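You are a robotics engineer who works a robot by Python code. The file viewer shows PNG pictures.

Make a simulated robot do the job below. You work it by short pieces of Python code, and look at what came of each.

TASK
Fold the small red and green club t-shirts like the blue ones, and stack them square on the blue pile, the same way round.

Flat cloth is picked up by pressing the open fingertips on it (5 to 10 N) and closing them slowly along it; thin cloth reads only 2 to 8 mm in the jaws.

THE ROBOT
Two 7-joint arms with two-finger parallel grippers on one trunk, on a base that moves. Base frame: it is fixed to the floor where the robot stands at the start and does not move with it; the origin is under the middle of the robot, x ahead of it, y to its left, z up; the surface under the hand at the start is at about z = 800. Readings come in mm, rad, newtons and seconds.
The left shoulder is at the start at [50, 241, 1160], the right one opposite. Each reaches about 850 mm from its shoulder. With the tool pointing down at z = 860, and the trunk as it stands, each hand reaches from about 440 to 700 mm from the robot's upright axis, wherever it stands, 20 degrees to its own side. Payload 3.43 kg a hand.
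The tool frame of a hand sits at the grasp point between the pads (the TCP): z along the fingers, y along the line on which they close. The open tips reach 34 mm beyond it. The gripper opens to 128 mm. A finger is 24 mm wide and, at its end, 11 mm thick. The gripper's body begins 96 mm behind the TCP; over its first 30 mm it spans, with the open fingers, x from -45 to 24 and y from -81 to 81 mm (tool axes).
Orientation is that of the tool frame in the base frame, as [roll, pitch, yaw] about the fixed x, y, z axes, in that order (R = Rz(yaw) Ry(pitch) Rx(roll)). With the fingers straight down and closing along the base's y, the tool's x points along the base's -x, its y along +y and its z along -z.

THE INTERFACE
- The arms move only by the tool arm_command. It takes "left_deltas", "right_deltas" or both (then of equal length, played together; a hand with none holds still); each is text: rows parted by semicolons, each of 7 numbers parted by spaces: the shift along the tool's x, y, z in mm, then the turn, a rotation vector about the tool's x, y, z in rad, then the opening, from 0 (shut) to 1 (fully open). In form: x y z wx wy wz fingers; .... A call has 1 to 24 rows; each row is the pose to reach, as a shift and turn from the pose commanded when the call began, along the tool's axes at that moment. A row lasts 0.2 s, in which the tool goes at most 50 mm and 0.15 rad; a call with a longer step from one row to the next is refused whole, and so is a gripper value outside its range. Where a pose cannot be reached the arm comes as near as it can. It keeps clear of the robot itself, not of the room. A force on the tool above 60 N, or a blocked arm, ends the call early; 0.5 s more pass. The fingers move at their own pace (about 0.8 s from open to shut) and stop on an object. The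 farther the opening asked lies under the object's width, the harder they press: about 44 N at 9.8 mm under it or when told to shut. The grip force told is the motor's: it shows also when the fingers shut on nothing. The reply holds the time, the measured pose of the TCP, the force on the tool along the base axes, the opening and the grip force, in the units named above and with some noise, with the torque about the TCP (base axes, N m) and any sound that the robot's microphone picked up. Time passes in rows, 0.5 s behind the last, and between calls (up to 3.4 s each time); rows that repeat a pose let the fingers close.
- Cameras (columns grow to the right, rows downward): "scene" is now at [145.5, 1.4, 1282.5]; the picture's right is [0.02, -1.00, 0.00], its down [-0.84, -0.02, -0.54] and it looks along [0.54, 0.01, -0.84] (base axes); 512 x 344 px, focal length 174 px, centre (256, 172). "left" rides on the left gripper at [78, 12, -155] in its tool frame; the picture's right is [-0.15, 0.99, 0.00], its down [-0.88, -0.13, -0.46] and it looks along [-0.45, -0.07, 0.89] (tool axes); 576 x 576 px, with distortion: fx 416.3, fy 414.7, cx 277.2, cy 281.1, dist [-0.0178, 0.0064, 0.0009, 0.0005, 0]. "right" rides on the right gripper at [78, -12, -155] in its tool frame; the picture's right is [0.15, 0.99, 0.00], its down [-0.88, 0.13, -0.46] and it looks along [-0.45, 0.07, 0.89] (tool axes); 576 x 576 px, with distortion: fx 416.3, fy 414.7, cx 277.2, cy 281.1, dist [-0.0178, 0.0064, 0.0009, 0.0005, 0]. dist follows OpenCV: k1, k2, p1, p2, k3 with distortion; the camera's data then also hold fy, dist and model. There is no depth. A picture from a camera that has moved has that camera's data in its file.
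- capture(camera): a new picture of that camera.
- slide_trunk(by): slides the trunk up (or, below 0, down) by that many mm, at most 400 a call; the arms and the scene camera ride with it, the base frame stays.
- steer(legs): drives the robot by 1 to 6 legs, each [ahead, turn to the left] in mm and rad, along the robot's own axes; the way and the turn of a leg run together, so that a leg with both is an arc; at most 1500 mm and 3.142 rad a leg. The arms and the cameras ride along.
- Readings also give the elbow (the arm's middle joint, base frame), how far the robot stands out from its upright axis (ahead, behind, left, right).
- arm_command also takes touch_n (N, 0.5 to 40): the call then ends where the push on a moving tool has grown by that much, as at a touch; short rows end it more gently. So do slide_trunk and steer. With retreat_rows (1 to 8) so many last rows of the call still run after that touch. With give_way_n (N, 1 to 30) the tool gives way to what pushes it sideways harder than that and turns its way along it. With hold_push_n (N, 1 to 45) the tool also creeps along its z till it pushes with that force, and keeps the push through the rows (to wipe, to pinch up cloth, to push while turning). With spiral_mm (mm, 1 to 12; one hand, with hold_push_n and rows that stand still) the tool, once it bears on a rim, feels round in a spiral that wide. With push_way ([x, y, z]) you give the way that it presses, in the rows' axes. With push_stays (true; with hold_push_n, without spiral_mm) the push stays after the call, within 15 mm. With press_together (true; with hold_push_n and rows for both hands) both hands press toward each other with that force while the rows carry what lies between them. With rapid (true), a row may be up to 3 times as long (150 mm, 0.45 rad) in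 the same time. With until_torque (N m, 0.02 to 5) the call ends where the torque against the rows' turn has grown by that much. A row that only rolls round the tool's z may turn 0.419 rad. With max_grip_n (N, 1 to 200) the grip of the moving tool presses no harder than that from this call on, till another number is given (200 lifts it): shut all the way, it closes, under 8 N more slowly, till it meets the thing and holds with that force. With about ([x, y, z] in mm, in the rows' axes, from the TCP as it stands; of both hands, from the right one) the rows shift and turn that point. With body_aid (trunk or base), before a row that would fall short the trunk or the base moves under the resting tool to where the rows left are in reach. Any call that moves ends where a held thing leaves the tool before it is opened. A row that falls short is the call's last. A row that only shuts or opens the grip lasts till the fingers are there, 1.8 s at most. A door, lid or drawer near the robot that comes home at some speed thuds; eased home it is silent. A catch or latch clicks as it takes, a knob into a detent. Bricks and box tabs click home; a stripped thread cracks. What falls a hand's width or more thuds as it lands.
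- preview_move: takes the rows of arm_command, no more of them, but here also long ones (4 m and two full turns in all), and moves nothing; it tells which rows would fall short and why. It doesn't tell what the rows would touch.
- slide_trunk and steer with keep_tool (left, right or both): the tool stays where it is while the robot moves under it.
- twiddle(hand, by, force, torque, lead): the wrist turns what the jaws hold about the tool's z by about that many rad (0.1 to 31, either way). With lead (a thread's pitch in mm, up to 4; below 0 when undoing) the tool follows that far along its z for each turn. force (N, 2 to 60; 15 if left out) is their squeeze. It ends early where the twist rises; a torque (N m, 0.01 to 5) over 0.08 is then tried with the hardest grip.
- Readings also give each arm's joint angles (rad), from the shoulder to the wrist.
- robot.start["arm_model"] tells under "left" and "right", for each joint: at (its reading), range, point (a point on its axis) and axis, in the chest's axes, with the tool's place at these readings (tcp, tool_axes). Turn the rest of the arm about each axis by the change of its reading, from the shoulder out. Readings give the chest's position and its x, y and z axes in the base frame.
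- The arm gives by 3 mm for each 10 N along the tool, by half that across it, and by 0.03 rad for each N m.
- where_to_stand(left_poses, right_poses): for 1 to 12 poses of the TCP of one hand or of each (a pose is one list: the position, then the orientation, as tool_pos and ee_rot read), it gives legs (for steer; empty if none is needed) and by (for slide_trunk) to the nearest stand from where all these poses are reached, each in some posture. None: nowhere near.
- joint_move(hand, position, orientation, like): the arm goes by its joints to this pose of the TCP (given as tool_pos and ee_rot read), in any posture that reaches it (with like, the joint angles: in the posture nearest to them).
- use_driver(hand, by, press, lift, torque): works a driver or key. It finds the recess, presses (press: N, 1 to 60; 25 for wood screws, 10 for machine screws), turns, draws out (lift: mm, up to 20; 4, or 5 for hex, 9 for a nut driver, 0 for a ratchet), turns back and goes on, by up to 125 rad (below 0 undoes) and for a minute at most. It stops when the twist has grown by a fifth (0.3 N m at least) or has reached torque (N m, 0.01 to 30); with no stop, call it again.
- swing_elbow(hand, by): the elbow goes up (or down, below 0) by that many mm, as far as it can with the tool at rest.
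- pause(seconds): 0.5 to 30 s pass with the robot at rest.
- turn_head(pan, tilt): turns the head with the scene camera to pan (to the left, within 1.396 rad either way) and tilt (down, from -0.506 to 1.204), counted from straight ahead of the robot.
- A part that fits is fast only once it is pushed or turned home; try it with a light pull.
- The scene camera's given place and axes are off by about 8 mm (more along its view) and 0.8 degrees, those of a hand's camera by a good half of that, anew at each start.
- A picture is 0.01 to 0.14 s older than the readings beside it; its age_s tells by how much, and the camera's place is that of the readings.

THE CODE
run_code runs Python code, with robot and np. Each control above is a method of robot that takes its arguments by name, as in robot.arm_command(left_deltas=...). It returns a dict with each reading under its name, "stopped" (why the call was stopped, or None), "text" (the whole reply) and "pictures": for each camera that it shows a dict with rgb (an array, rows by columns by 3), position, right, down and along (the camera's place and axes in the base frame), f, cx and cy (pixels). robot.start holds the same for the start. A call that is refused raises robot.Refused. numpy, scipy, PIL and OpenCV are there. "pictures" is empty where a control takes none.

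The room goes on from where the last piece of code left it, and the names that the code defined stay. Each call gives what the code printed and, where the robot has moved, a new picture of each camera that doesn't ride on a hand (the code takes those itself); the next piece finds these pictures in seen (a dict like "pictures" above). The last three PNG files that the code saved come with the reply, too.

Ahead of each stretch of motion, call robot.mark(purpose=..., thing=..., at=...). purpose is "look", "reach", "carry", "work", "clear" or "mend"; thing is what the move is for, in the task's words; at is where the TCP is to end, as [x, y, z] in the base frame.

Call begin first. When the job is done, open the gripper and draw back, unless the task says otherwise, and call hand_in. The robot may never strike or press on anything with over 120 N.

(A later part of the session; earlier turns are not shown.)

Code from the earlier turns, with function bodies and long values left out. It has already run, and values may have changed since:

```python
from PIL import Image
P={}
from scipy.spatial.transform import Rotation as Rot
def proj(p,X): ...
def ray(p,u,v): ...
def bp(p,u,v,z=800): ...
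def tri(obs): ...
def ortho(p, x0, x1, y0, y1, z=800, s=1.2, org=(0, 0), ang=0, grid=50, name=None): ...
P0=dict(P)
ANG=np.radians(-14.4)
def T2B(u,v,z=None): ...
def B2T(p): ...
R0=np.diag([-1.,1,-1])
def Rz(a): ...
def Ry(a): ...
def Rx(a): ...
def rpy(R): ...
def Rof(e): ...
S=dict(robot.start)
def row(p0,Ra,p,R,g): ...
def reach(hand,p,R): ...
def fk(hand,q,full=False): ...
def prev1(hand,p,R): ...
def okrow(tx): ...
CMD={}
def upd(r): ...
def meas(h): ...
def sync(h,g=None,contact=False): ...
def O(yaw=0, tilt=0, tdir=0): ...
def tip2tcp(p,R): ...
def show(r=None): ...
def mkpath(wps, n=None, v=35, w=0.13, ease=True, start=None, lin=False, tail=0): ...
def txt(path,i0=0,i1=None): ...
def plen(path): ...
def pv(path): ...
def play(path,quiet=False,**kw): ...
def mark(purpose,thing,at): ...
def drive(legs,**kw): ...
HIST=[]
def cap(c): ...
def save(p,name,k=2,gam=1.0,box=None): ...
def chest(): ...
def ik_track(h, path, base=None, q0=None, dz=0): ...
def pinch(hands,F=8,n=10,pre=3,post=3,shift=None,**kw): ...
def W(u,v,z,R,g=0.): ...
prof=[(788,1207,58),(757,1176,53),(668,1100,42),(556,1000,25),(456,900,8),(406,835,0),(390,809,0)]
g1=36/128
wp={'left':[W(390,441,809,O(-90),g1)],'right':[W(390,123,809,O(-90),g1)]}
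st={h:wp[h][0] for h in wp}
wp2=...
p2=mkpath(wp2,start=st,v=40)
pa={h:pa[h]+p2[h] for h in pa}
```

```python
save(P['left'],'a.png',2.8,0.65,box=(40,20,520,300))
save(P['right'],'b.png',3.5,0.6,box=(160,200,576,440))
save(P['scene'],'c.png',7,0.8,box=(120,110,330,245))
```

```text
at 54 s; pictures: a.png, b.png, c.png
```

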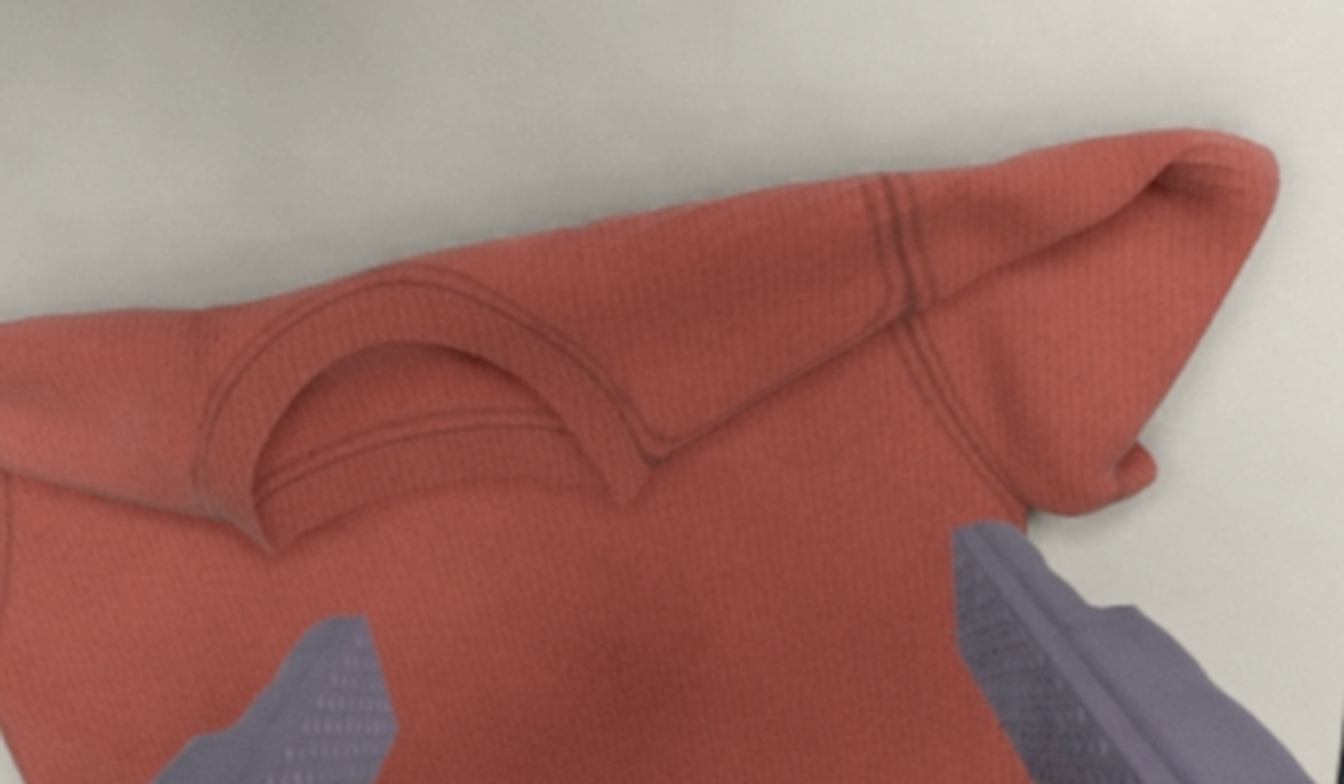

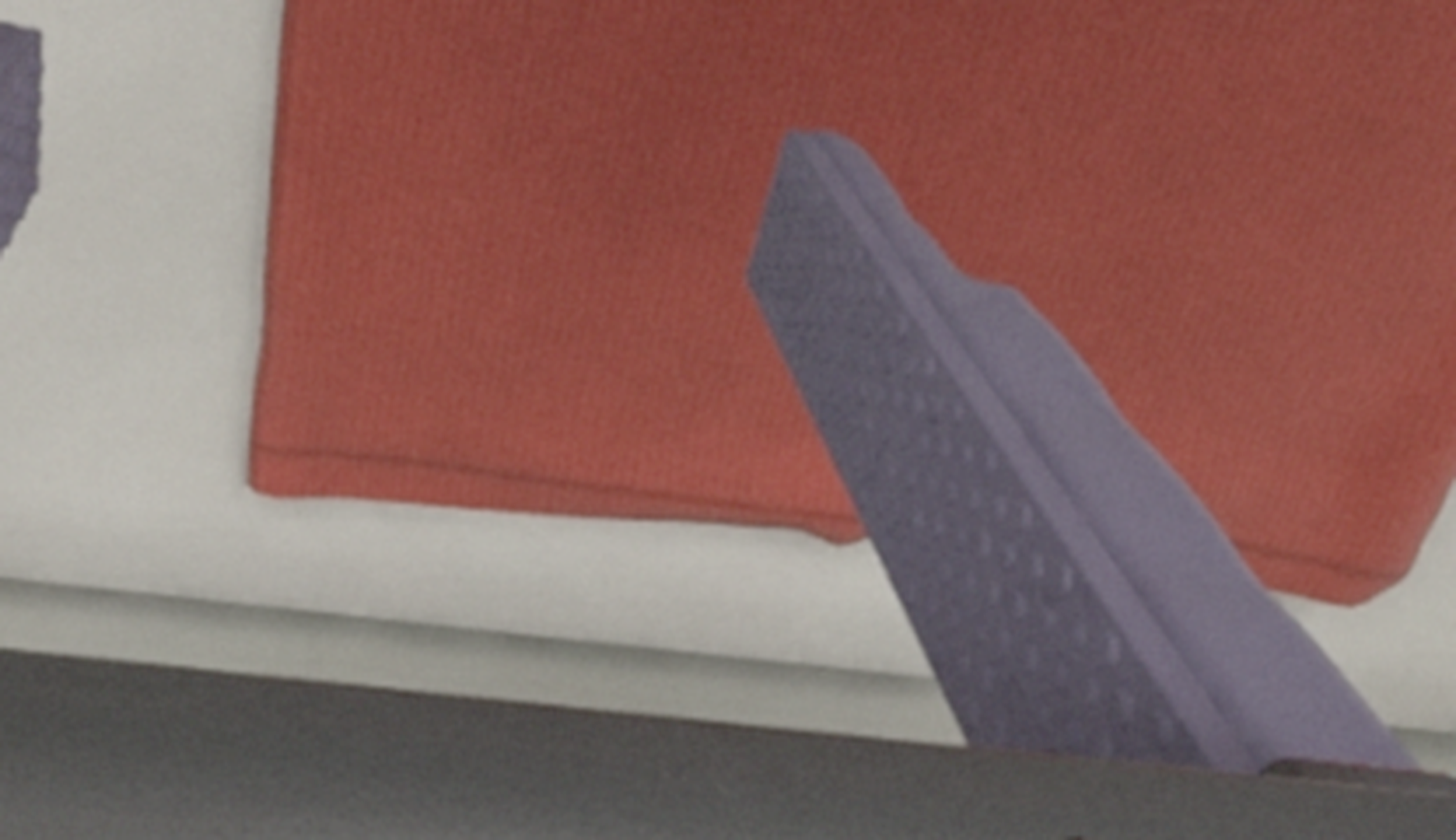

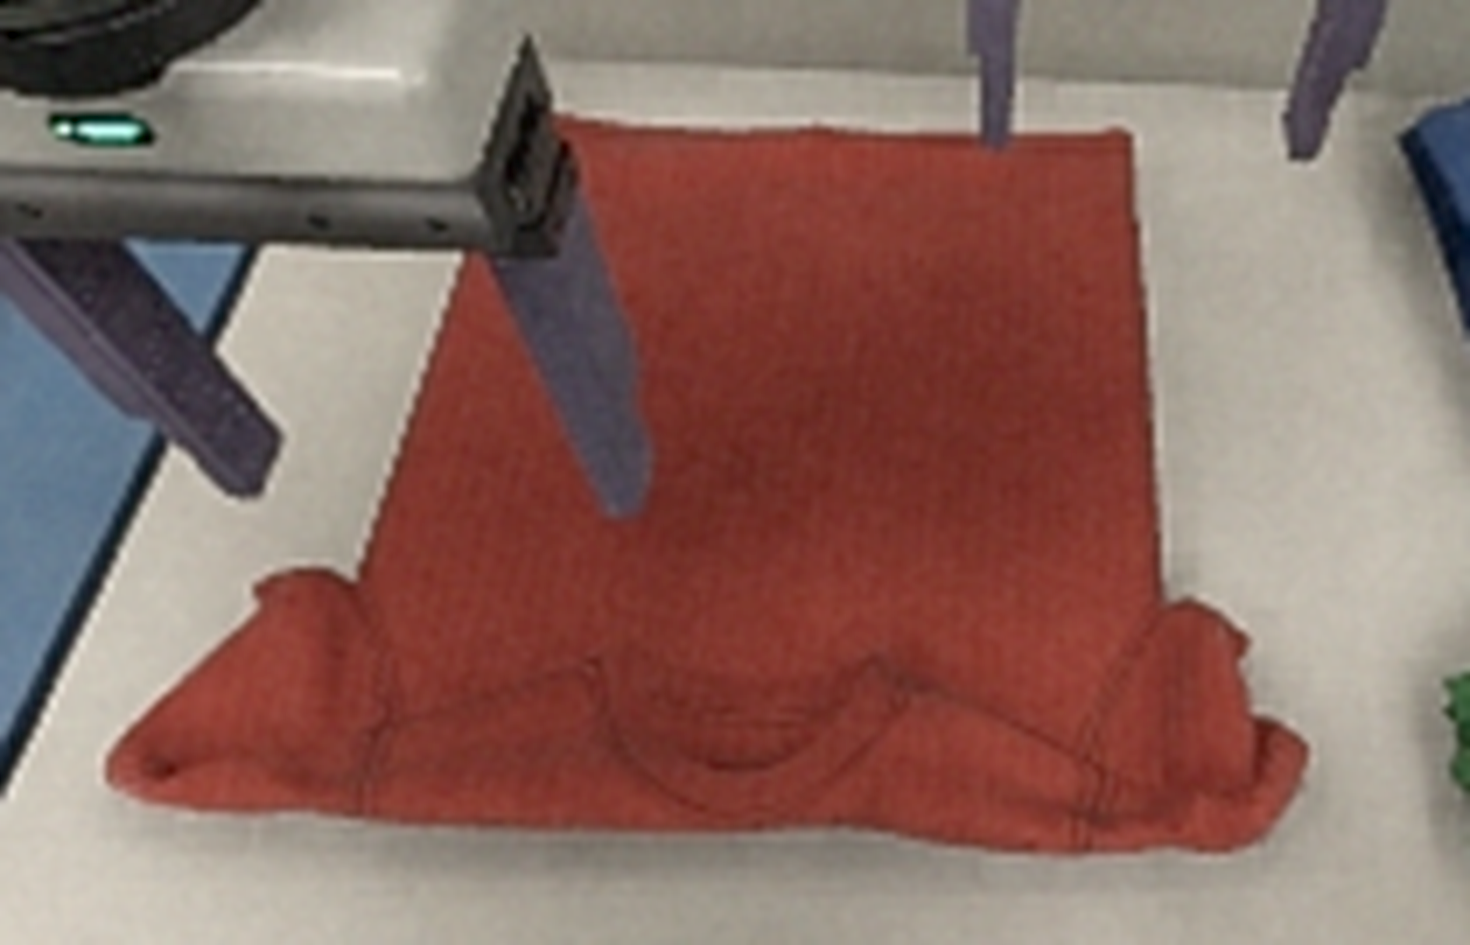

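```python
from scipy.optimize import least_squares
for c in P0: P0[c]['cam']=c
def o2px(p,px,py,s,x1,y1,tf=True):
    a,b=x1-px*0-py/s,y1-px/s
    return proj(p,T2B(a,b,800) if tf else np.array([a,b,800.]))
OBS=[]
def addo(p,d,*a):
    for k,(px,py) in d.items(): OBS.append((p,k,o2px(p,px,py,*a)))
addo(P0['scene'],dict(rh=(766,772),lh=(300,776),ra=(762,394),la=(291,397),rl=(811,413),ll=(245,416),rt=(886,287),lt=(163,293),dot=(524,320),nl=(447,131),nr=(598,133)),1.3,900,700)
addo(HIST[0],dict(lh=(239,767),ra=(700,386),la=(232,390),rl=(747,405),ll=(183,411),rt=(823,279),lt=(103,285),dot=(463,313),nl=(387,124),nr=(536,124)),1.3,900,650)
addo(HIST[1],dict(rh=(713,766),la=(243,390),rl=(764,408),dot=(479,313)),1.3,900,650)
addo(HIST[2],dict(ra=(724,394),rl=(772,414),rt=(853,286),nl=(412,126),nr=(562,125)),1.3,900,650)
addo(P0['right'],dict(rh=(508,1095),ra=(513,504),rl=(585,535),rt=(709,339),dot=(144,389)),2,850,350)
addo(P0['left'],dict(rh=(636,689),lh=(251,590),ra=(717,379),rl=(751,405),rt=(843,318)),1.1,950,600,False)
for p,d in((HIST[4],dict(la=(103,347),ll=(14,254))),(HIST[5],dict(ra=(85,372),rl=(49,459),nr=(779,67)))):
    for k,(a,b) in d.items(): OBS.append((p,k,np.array([a+.5,b+.5])/1.6-.5))
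keys=sorted(set(o[1] for o in OBS)); cams=['scene','left','right']
def fixp(p,c):
    A=np.stack([p['right'],p['down'],p['along']],1); q=dict(p)
    q['position']=np.array(p['position'])+A@c[:3]; B=A@Rot.from_rotvec(np.radians(c[3:])).as_matrix()
    q['right'],q['down'],q['along']=B.T; return q
x0=np.r_[np.zeros(18),np.concatenate([bp(*[(o[0],*o[2]) for o in OBS if o[1]==k][0],801.5)[:2] for k in keys])]
sig=np.r_[[6,6,9,.6,.6,.6],[3.5,3.5,5,.35,.35,.35],[3.5,3.5,5,.35,.35,.35]]
def res(x):
    r=[x[:18]/sig]
    for p,k,uv in OBS:
        i=cams.index(p['cam']); j=18+2*keys.index(k)
        r.append((proj(fixp(p,x[6*i:6*i+6]),[x[j],x[j+1],801.5])-uv)/(0.5 if i==0 else 0.9))
    return np.concatenate(r)
sol=least_squares(res,x0); CAL={c:sol.x[6*i:6*i+6] for i,c in enumerate(cams)}
print({c:v.round(2) for c,v in CAL.items()},'rms',np.sqrt(np.mean(sol.fun[18:]**2)))
for j,k in enumerate(keys): print(k,B2T(sol.x[18+2*j:20+2*j]).round(1))
def F(p): return fixp(p,CAL[p['cam']])
def O3(ps,x0,x1,y0,y1,z,s,name,grid=20,gam=0.75):
    Is=[ortho(F(p),x0,x1,y0,y1,z=z,s=s,ang=ANG,grid=grid) for p in ps]
    I=Image.new('RGB',(sum(i.width for i in Is),Is[0].height))
    for n,i in enumerate(Is): I.paste(i,(n*i.width,0))
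    I.point(lambda v:min(255,int(255*(v/255)**gam))).save(name)
X,e=tri([(F(P0['scene']),*o2px(P0['scene'],1090,258,1.3,900,700)),(F(HIST[0]),*o2px(HIST[0],1039,260,1.3,900,650)),(F(HIST[2]),*o2px(HIST[2],1069,284,1.3,900,650))])
print('pile dot',B2T(X).round(1),e)
O3([P0['scene'],HIST[3],HIST[2]],540,840,-290,-10,X[2],2,'a.png')
O3([P0['right'],HIST[0],P['right']],540,840,-290,-10,X[2],2,'b.png')
```

```text
{'scene': array([  3.91,  -1.19, -12.64,  -0.34,   0.86,   0.84]), 'left': array([ 1.13,  2.78, -5.15,  0.26, -0.28,  0.38]), 'right': array([ 0.6 , -0.64,  3.6 , -0.33,  0.27,  0.4 ])} rms 0.4035951182642051
dot [658.  280.2]
la [601.7 463.1]
lh [308.2 463.7]
ll [584.6 499.1]
lt [684.3 559.8]
nl [805.9 335.9]
nr [805.2 220.2]
ra [599.   96.7]
rh [305.5 100.1]
rl [582.7  59.9]
rt [680.   -1.5]
pile dot [ 665.3 -149.   832.2] [array([-0.1,  0. ]), array([0., 0.]), array([-0.3,  0.1])]
at 54 s; pictures: a.png, b.png
```

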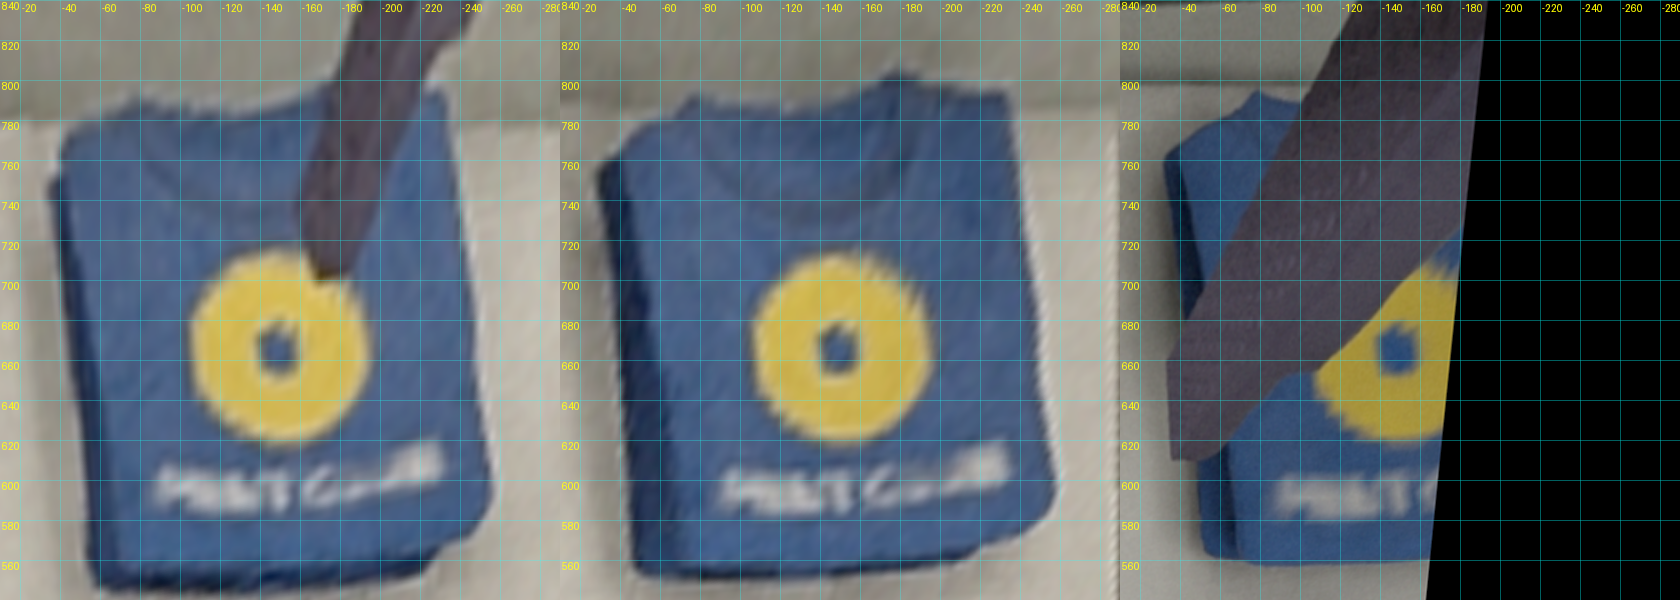

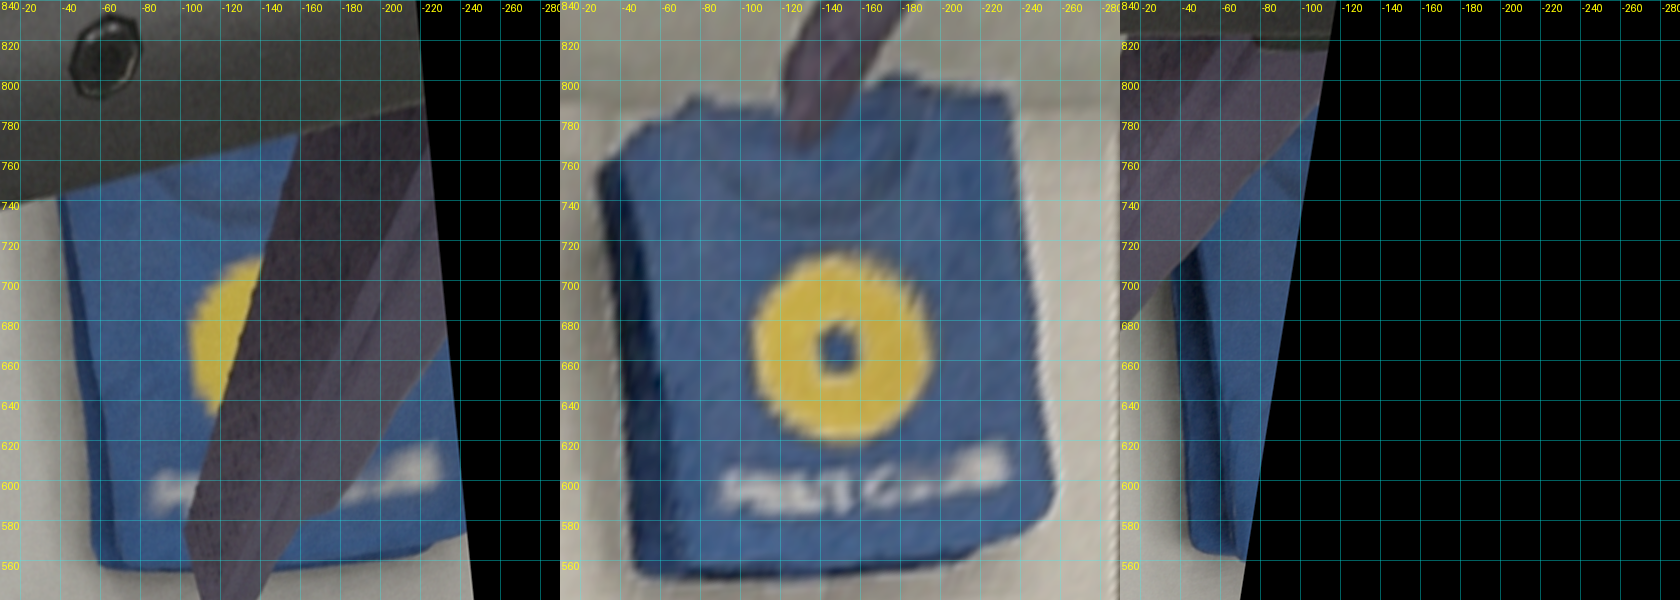

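```python
def basenow():
    b=S['robot x, y, heading']; return (*B2T(b[:2]),np.degrees(b[2]-ANG))
def tobase(path,base):
    u,v,a=basenow(); D=Rz(a-base[2])
    return {h:[(D@(p-np.array([base[0],base[1],0]))+np.array([u,v,0]),D@R,g) for p,R,g in path[h]] for h in path}
def pvb(wp,base):
    w=tobase(wp,base); tx=robot.preview_move(**txt(w))['text']; print(base,tx[:420]); return tx.startswith('every')
def OT(yaw,tu=0,tv=0):
    # fingers leant by tu toward +u, then by tv toward +v
    return Rx(tv)@Ry(-tu)@Rz(yaw)@R0
sw={'left':[W(435,278,850,O(0)),W(435,278,803,O(0)),W(320,278,803,O(0))],'right':[W(650,280,850,O(0,10)),W(650,280,803,O(0,10)),W(650,280,803,O(0,10))]}
lf={'left':[W(430,505,860,O(0)),W(430,505,803,O(0)),W(430,380,900,OT(0,0,-5)),W(430,282,815,OT(0,0,-15))],
    'right':[W(745,440,860,O(15,35,15)),W(745,440,805,O(15,35,15)),W(745,385,850,Rx(20)@O(15,35,15)),W(745,340,815,Rx(35)@O(15,35,15))]}
for b in((70,180,25),(70,180,18),(85,180,20)):
    pvb(sw,b); pvb(lf,b)
rf={'right':[W(440,75,860,O(0)),W(440,75,803,O(0)),W(440,190,900,OT(0,0,10)),W(440,290,815,OT(0,0,25))],
    'left':[W(745,130,860,O(-15,38,-15)),W(745,130,805,O(-15,38,-15)),W(745,185,850,Rx(-20)@O(-15,38,-15)),W(745,230,815,Rx(-35)@O(-15,38,-15))]}
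for b in((70,180,10),(70,180,5),(70,180,0)):
    pvb(rf,b)
```

```text
(70, 180, 25) every row is in reach
(70, 180, 25) every row is in reach
(70, 180, 18) every row is in reach
(70, 180, 18) right hand would fall short: row 2 (row 2: the arm would meet the robot's body; short by 18.0 mm and 0.0 rad; another posture of the arm reaches the last pose; with body_aid the robot looks for a place from which the rows are in reach)
(85, 180, 20) every row is in reach
(85, 180, 20) every row is in reach
(70, 180, 10) every row is in reach
(70, 180, 5) every row is in reach
(70, 180, 0) every row is in reach
at 54 s; pictures: scene
```

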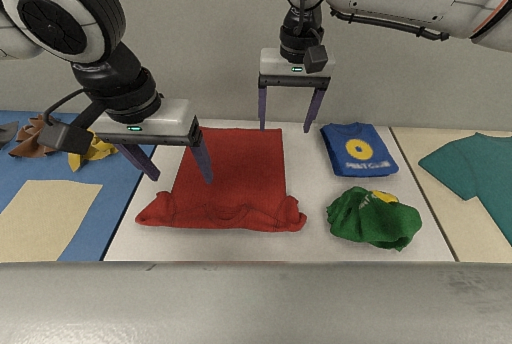

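```python
mark('mend','red club t-shirt: flopped collar',[436,278,838])
drive([[-43,0.347]])
gs=120/128
wp={'left':[W(438,285,890,O(0),gs),W(436,278,832,O(0),gs)],'right':[W(645,270,890,O(0,10),gs),W(650,280,818,O(0,10),gs)]}
pa=mkpath(wp,v=35)
if pv(pa):
    play(pa)
    for c in('scene','left','right'): cap(c)
    save(P['left'],'a.png',1.6,0.7); save(P['right'],'b.png',1.6,0.7)
    O3([P['left']],320,520,130,430,805,4,'c.png')
```

```text
left tcp [ 322.   440.7 1007.6] tip [321.8 440.8 973.6] F [-2.2, 2.3, 1.2] gap 103.4 grip 0.1 q [ 1.89  0.78 -1.6   2.22  1.87 -1.59  1.39] elb [ 154.  689. 1233.]
right tcp [ 547.1  288.8 1006.9] tip [547.  288.7 972.9] F [-1.2, -0.2, -0.8] gap 100.6 grip 0.1 q [ 1.82  0.38 -1.65  1.52 -1.34  1.6  -1.96] elb [ 516.   -9. 1231.]
t 55.4 base(T) [ 75.6 171.8] 22.7 chest z 1160.0
11 rows: every row is in reach
left tcp [435.4 278.2 866.1] tip [435.4 278.2 832.1] F [-2.1, 1.6, 1.1] gap 118.4 grip 0.0 q [ 1.61  0.1  -1.79  1.7   1.58 -1.35  1.2 ] elb [ 309.  544. 1167.]
right tcp [643.9 280.3 851.2] tip [649.7 280.5 817.7] F [-0.4, -0.1, 0.2] gap 119.6 grip 0.2 q [ 1.57  0.37 -1.82  1.34 -1.68  1.29 -1.74] elb [ 524.   -2. 1155.]
t 57.9 base(T) [ 75.4 171.9] 22.7 chest z 1159.2
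>> left joints allow a turn about the tool's z of: [4.189, -1.745]
>> right joints allow a turn about the tool's z of: [4.712, -1.222]
at 58 s; pictures: scene, a.png, b.png, c.png
```

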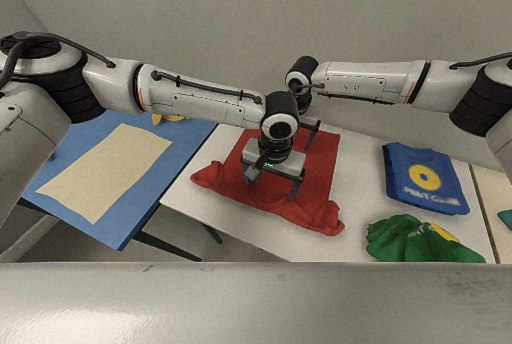

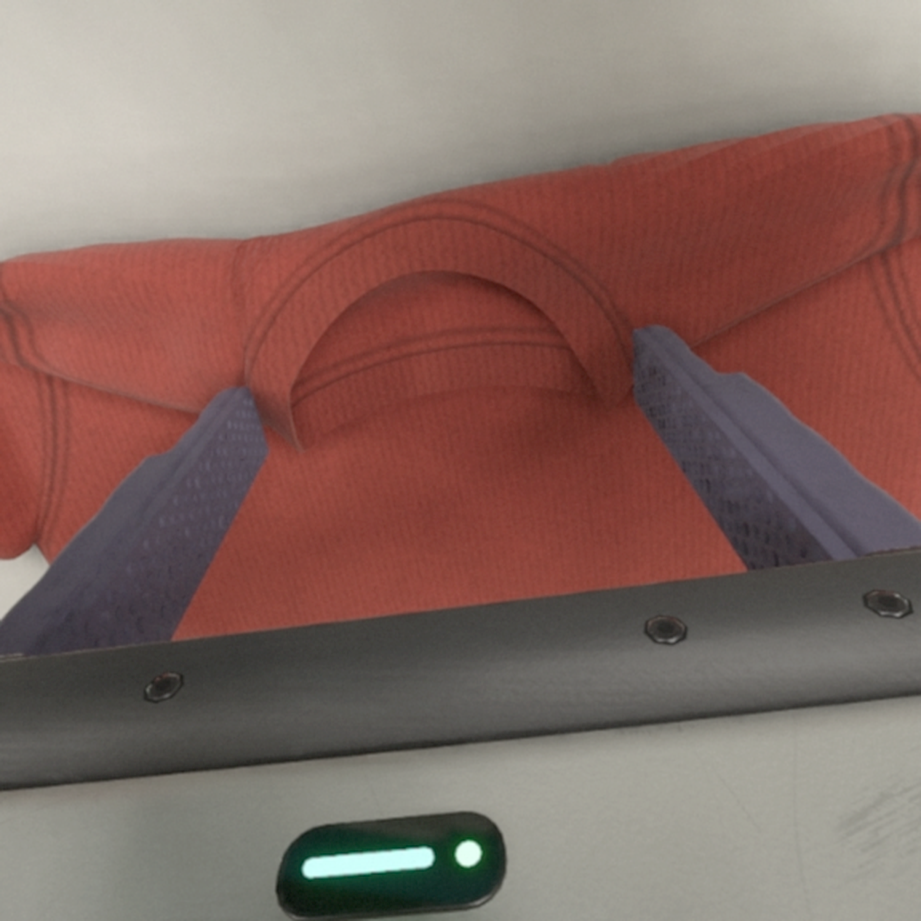

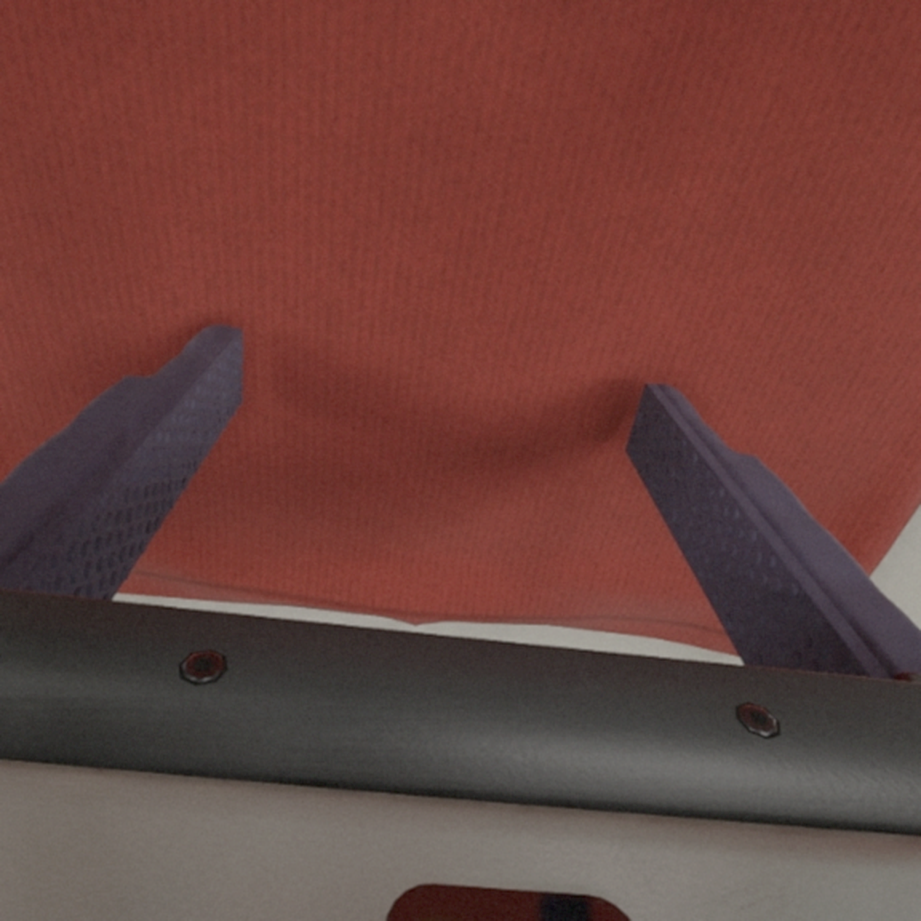

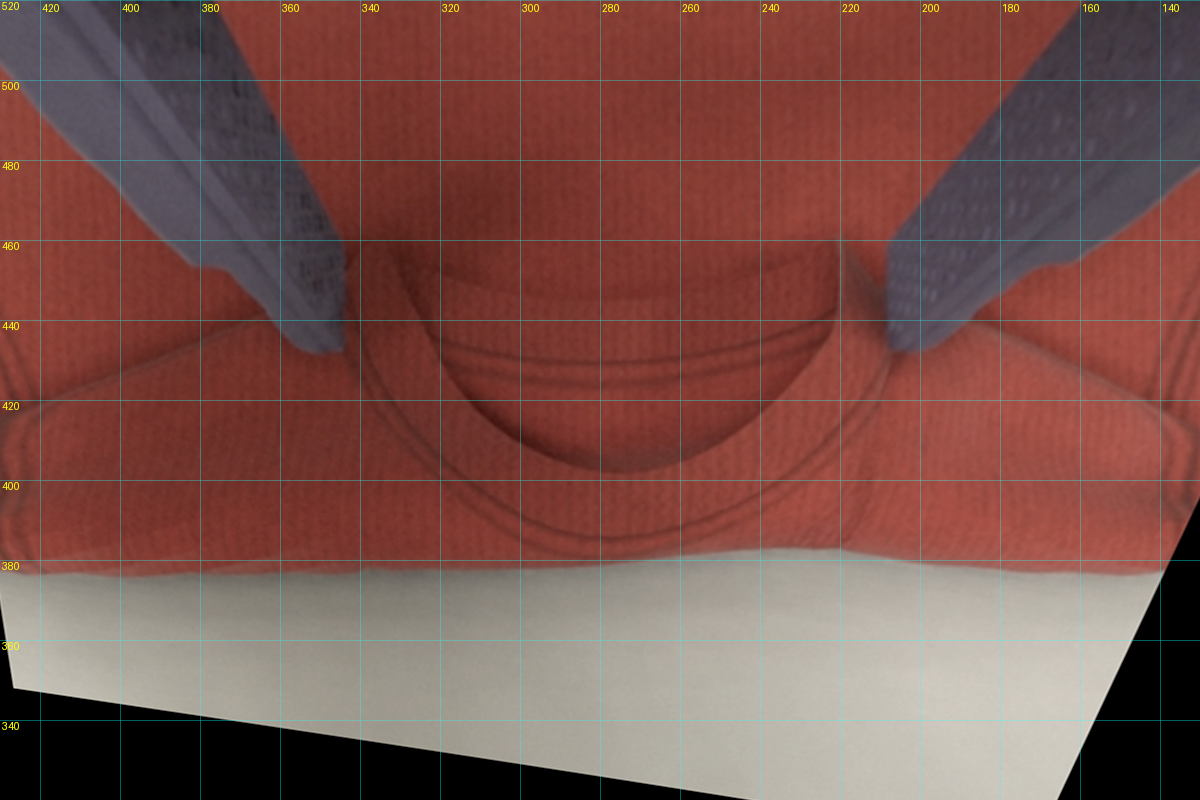

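```python
wp={'left':[W(437,277,804,O(0),gs)],'right':[W(650,280,802.5,O(0,10),gs)]}
r=play(mkpath(wp,n=5,tail=0))
if not r['stopped']:
    mark('mend','red club t-shirt: stroke the collar open',[318,277,845])
    wp={'left':[W(400,277,804,O(0),gs),W(340,277,804,O(0),gs),W(318,277,808,O(0),gs)]}
    pa=mkpath(wp,v=13)
    if pv(pa): play(pa)
    for c in('scene','left'): cap(c)
    save(P['left'],'a.png',1.6,0.7); O3([P['scene']],250,850,-50,620,802,1.7,'b.png',grid=50,gam=0.85)
```

```text
left tcp [436.4 277.5 839.3] tip [436.4 277.4 805.3] F [-2.4, 1.6, 2.1] gap 118.4 grip 0.1 q [ 1.56  0.08 -1.83  1.67  1.54 -1.32  1.2 ] elb [ 311.  540. 1151.]
right tcp [643.9 280.4 837.6] tip [649.7 280.6 804.1] F [-0.2, -0.5, 1.2] gap 119.6 grip 0.0 q [ 1.55  0.36 -1.83  1.33 -1.7   1.27 -1.74] elb [ 523.    0. 1148.]
t 59.2 base(T) [ 75.4 171.9] 22.7 chest z 1159.3
>> left joints allow a turn about the tool's z of: [4.189, -1.745]
>> right joints allow a turn about the tool's z of: [4.712, -1.222]
12 rows: every row is in reach
left tcp [317.7 277.9 842.2] tip [317.7 277.8 808.2] F [-3.1, 0.4, 2.4] gap 118.4 grip 0.0 q [ 1.59  0.18 -1.87  2.13  1.42 -1.31  1.57] elb [ 297.  568. 1158.]
right tcp [643.6 280.5 837.5] tip [649.4 280.6 804. ] F [-0.9, 1.1, 2.0] gap 119.6 grip 0.0 q [ 1.55  0.36 -1.83  1.33 -1.7   1.27 -1.74] elb [ 523.    0. 1147.]
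t 62.1 base(T) [ 75.4 171.9] 22.7 chest z 1158.1
>> left joints allow a turn about the tool's z of: [4.538, -1.396]
at 62 s; pictures: scene, a.png, b.png
```

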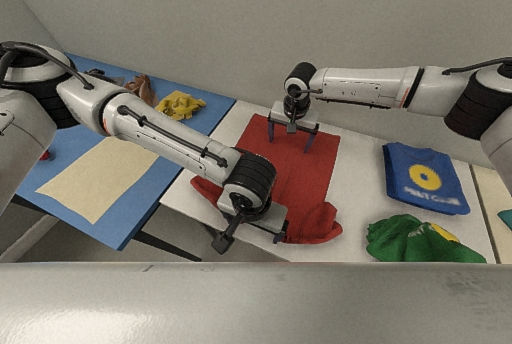

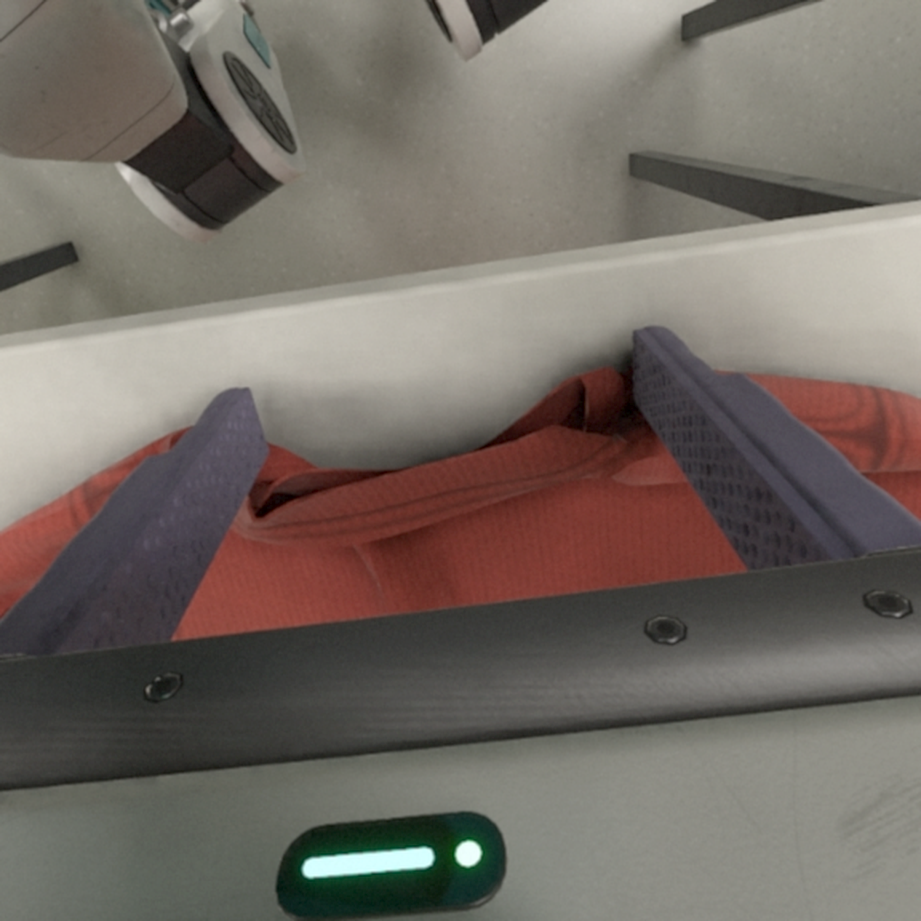

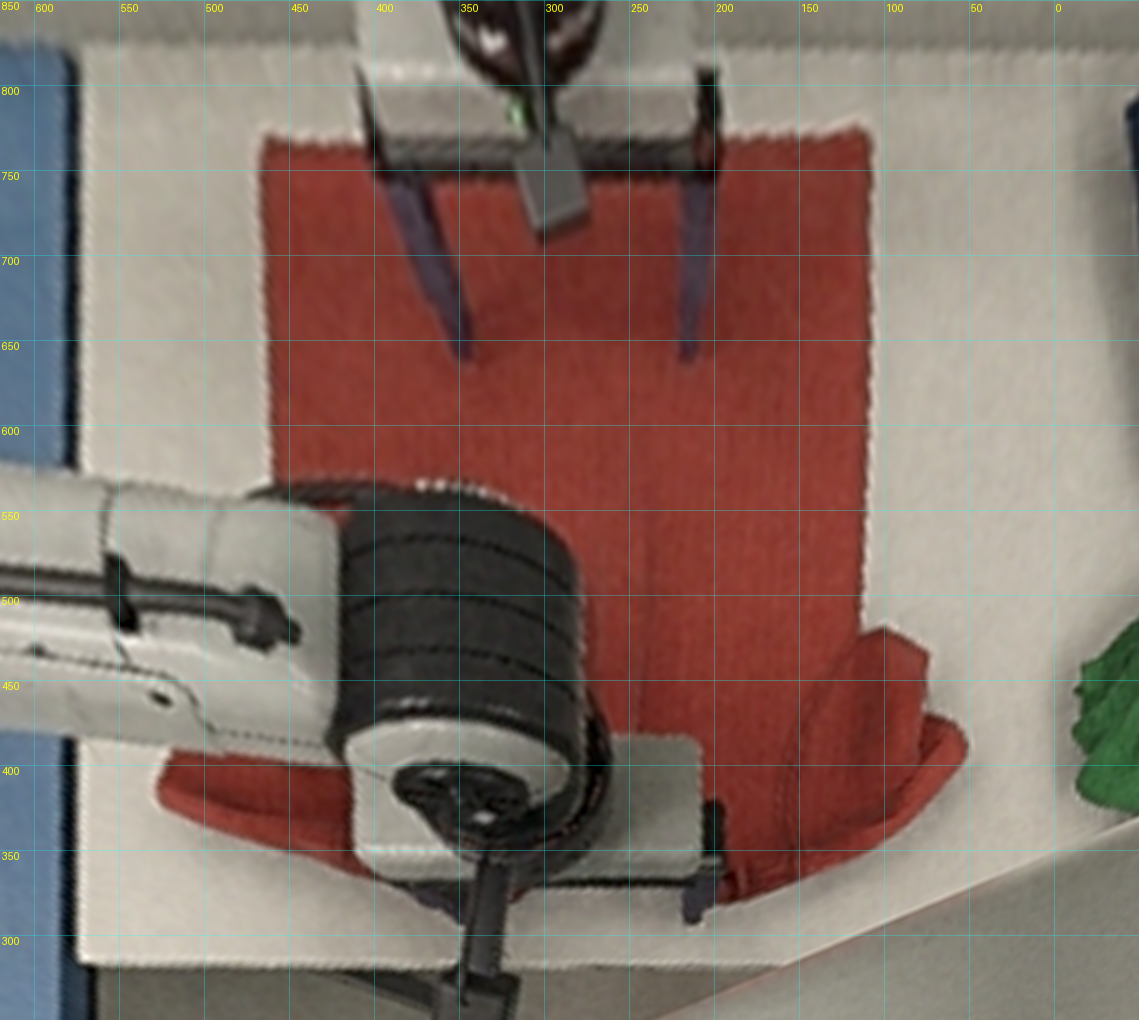

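```python
gp=34/128
wp={'left':[W(311,277,804,O(0,-2),gs),W(286,277,805.5,O(0,-10),gs),W(283,278,830,O(0,-10),gs),W(330,330,930,O(0,-5),gs),W(390,400,975,O(0),gs)]}
p1=mkpath({'left':wp['left'][:2]},v=10,ease=False)
p2=mkpath({'left':wp['left'][2:]},v=30,start={'left':wp['left'][1]})
pa={'left':p1['left']+p2['left']}
if pv(pa):
    play(pa)
    for c in('scene','left'): cap(c)
    save(P['left'],'a.png',1.6,0.7); O3([P['scene']],250,850,-50,620,802,1.7,'b.png',grid=50,gam=0.85); O3([P['left']],250,650,100,600,803,2.5,'c.png',grid=50,gam=0.7)
```

```text
14 rows: every row is in reach
left tcp [ 390.   401.  1009.9] tip [390.  401.  975.9] F [-3.0, 1.4, 1.6] gap 118.4 grip 0.0 q [ 1.83  0.54 -1.58  1.96  1.83 -1.6   1.03] elb [ 219.  648. 1232.]
right tcp [643.7 280.4 837.4] tip [649.5 280.5 803.9] F [-1.1, 0.1, 2.2] gap 119.6 grip 0.1 q [ 1.55  0.36 -1.83  1.33 -1.7   1.27 -1.74] elb [ 523.    0. 1149.]
t 65.3 base(T) [ 75.4 171.9] 22.7 chest z 1160.3
>> left joints allow a turn about the tool's z of: [4.014, -2.618]
at 65 s; pictures: scene, a.png, b.png, c.png
```

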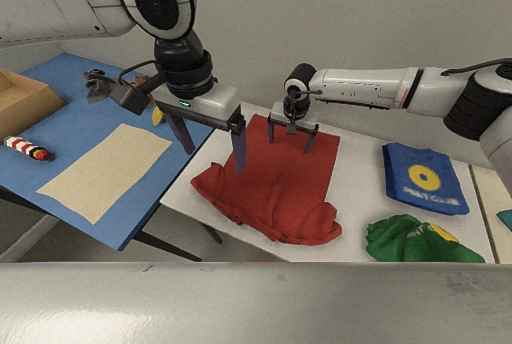

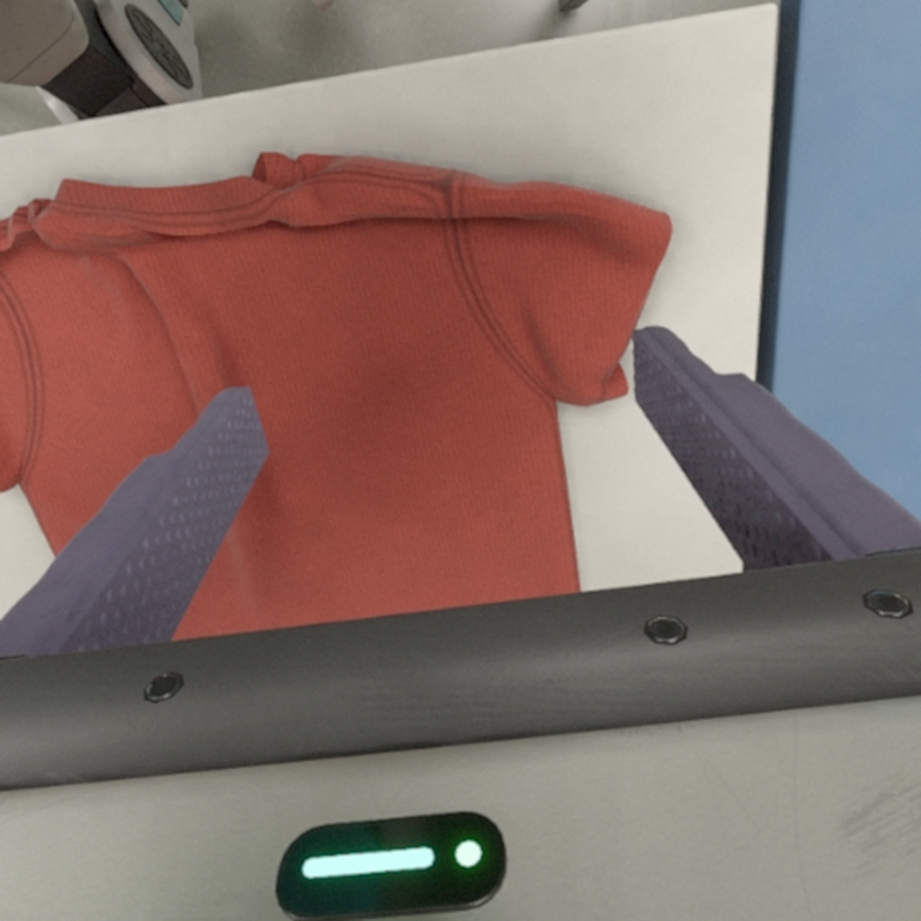

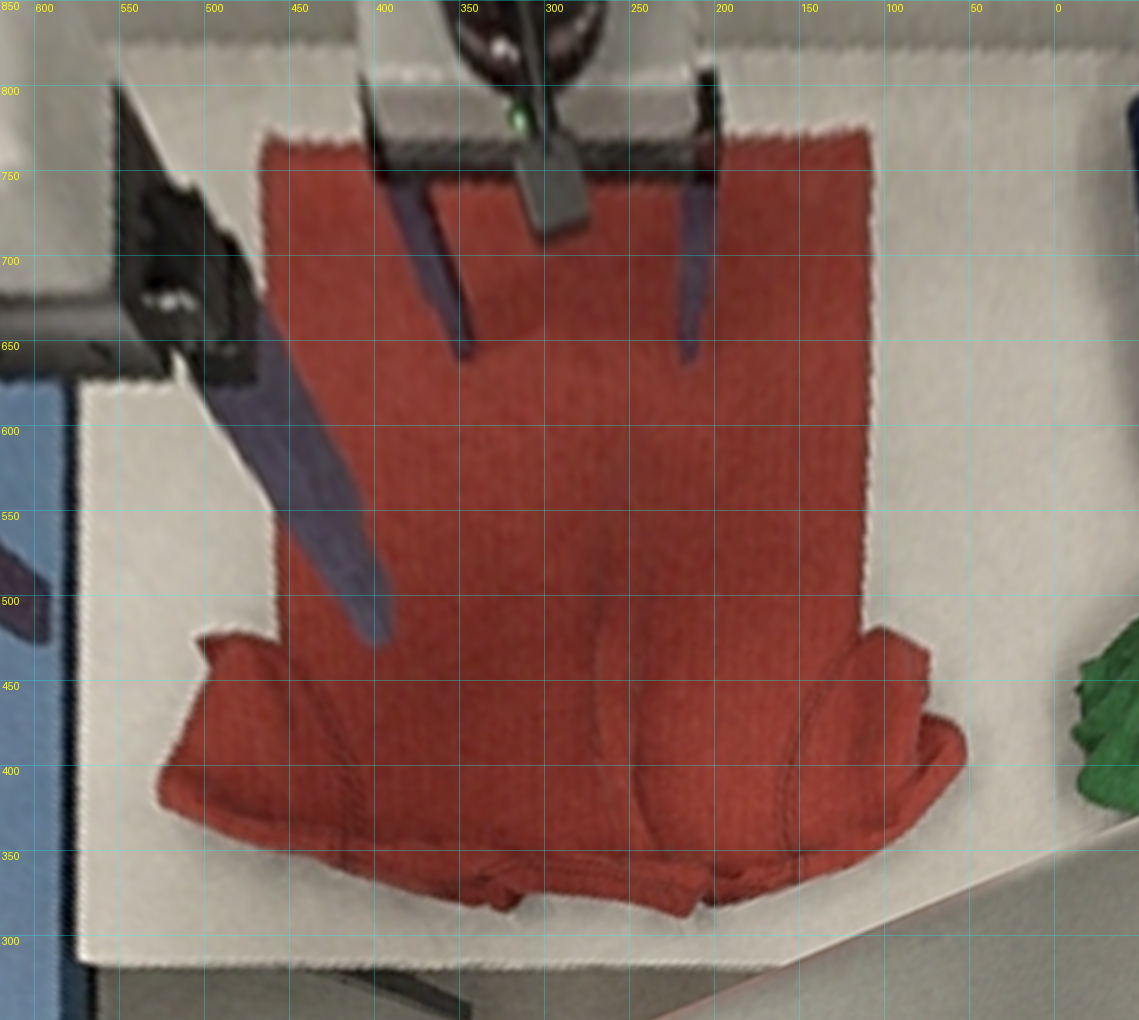

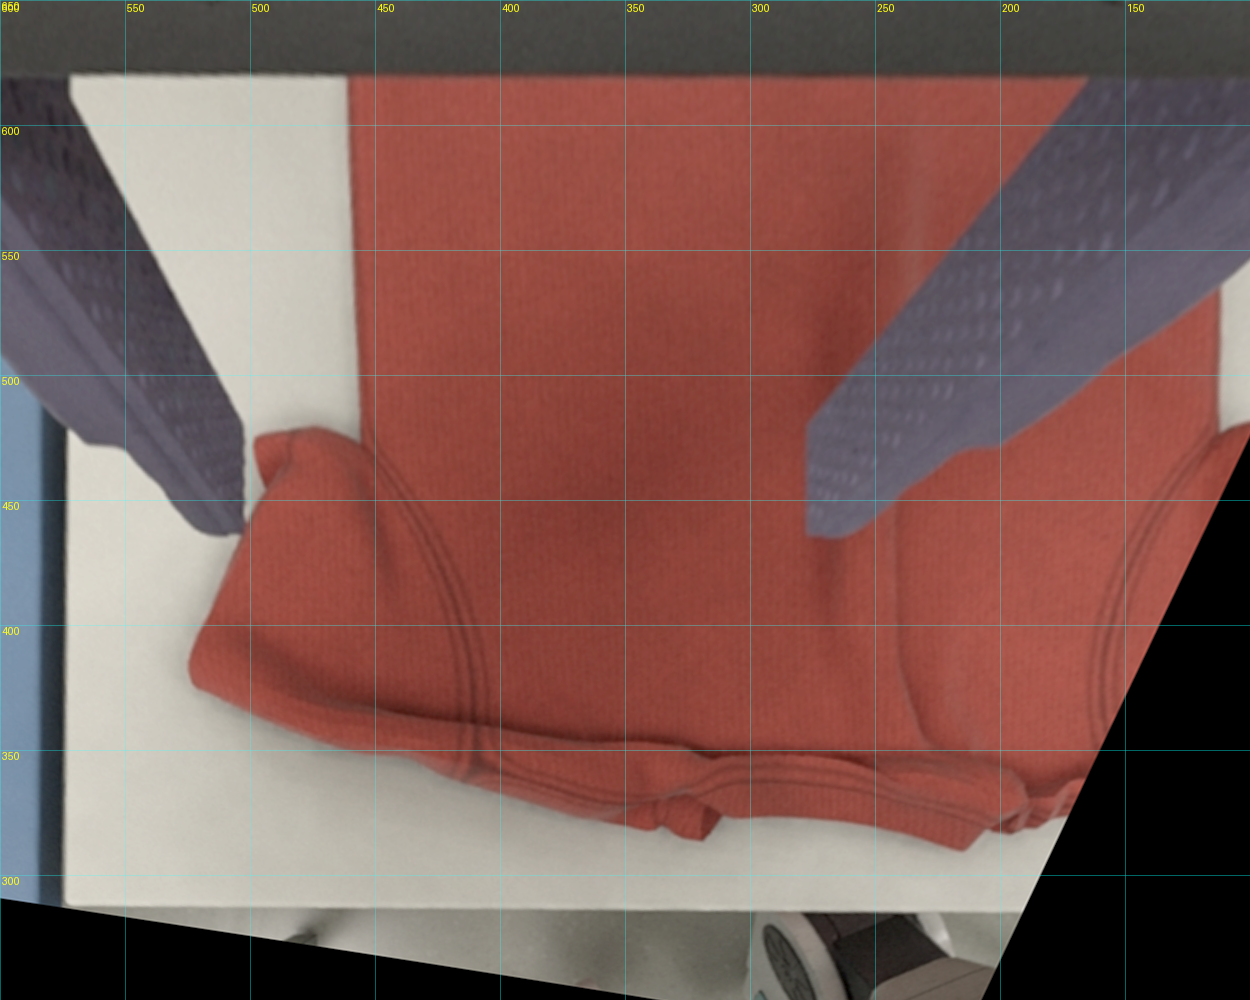

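```python
mark('mend','red club t-shirt: pleat at the collar',[338,269,838])
wp={'left':[W(350,300,880,O(0),1.0),W(338,269,822,O(0),1.0)],'right':[W(650,280,801.5,O(0,10),gs),W(650,280,800,O(0,10),gs)]}
pa=mkpath(wp,v=35)
if pv(pa):
    play(pa)
    cap('left'); save(P['left'],'a.png',1.6,0.7)
    r=play(mkpath({'left':[W(338,269,800,O(0),1.0)]},n=4,ease=False),touch_n=5)
    z=CMD['left'][0][2]-34
    pa=mkpath({'left':[W(294,272,z,O(0),1.0)]},n=9,ease=False)
    pa['left']=[tuple(CMD['left'])]+pa['left']
    r=play(pa,hold_push_n=5)
    for c in('scene','left'): cap(c)
    save(P['left'],'b.png',1.6,0.7); O3([P['scene']],250,850,-50,620,802,1.7,'c.png',grid=50,gam=0.85)
```

```text
9 rows: every row is in reach
left tcp [337.9 269.2 856.2] tip [338.  269.2 822.2] F [-2.2, 1.9, 0.1] gap 126.4 grip 0.0 q [ 1.59  0.15 -1.82  2.06  1.47 -1.34  1.52] elb [ 302.  560. 1161.]
right tcp [643.5 280.6 837.2] tip [649.4 280.6 803.7] F [-1.5, -0.5, 5.8] gap 119.6 grip 0.1 q [ 1.55  0.36 -1.83  1.32 -1.7   1.27 -1.73] elb [5.230e+02 1.000e+00 1.148e+03]
t 68.1 base(T) [ 75.4 171.9] 22.7 chest z 1159.7
>> left joints allow a turn about the tool's z of: [4.538, -1.571]
>> right joints allow a turn about the tool's z of: [4.712, -1.222]
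STOPPED: stopped in row 4 (left hand): the force on the tool changed by as much as was asked; the commanded pose now lies on the row's line, as far along as the tool got
left tcp [337.5 268.9 841.2] tip [337.7 268.8 807.2] F [-1.0, 1.8, 2.0] gap 126.4 grip 0.1 q [ 1.56  0.15 -1.85  2.05  1.43 -1.33  1.52] elb [ 303.  559. 1151.]
right tcp [643.8 280.6 837.5] tip [649.6 280.7 804. ] F [-0.9, 0.8, 1.1] gap 119.6 grip 0.0 q [ 1.55  0.36 -1.83  1.32 -1.7   1.27 -1.74] elb [5.230e+02 1.000e+00 1.148e+03]
t 69.6 base(T) [ 75.4 171.9] 22.7 chest z 1159.6
>> left joints allow a turn about the tool's z of: [4.538, -1.745]
>> stopped in row 4 (left hand): the force on the tool changed by as much as was asked; the commanded pose now lies on the row's line, as far along as the tool got
left tcp [295.3 272.7 838.2] tip [295.3 272.6 804.2] F [-1.5, 0.9, 2.7] gap 126.4 grip 0.1 q [ 1.55  0.17 -1.87  2.19  1.37 -1.34  1.65] elb [ 299.  565. 1147.]
right tcp [643.8 280.7 837.5] tip [649.6 280.8 804. ] F [-1.6, 1.0, 1.4] gap 119.6 grip 0.1 q [ 1.55  0.36 -1.83  1.32 -1.7   1.27 -1.74] elb [5.230e+02 1.000e+00 1.148e+03]
t 72.1 base(T) [ 75.4 171.9] 22.7 chest z 1159.7
>> left joints allow a turn about the tool's z of: [4.712, -1.396]
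at 72 s; pictures: scene, a.png, b.png, c.png
```

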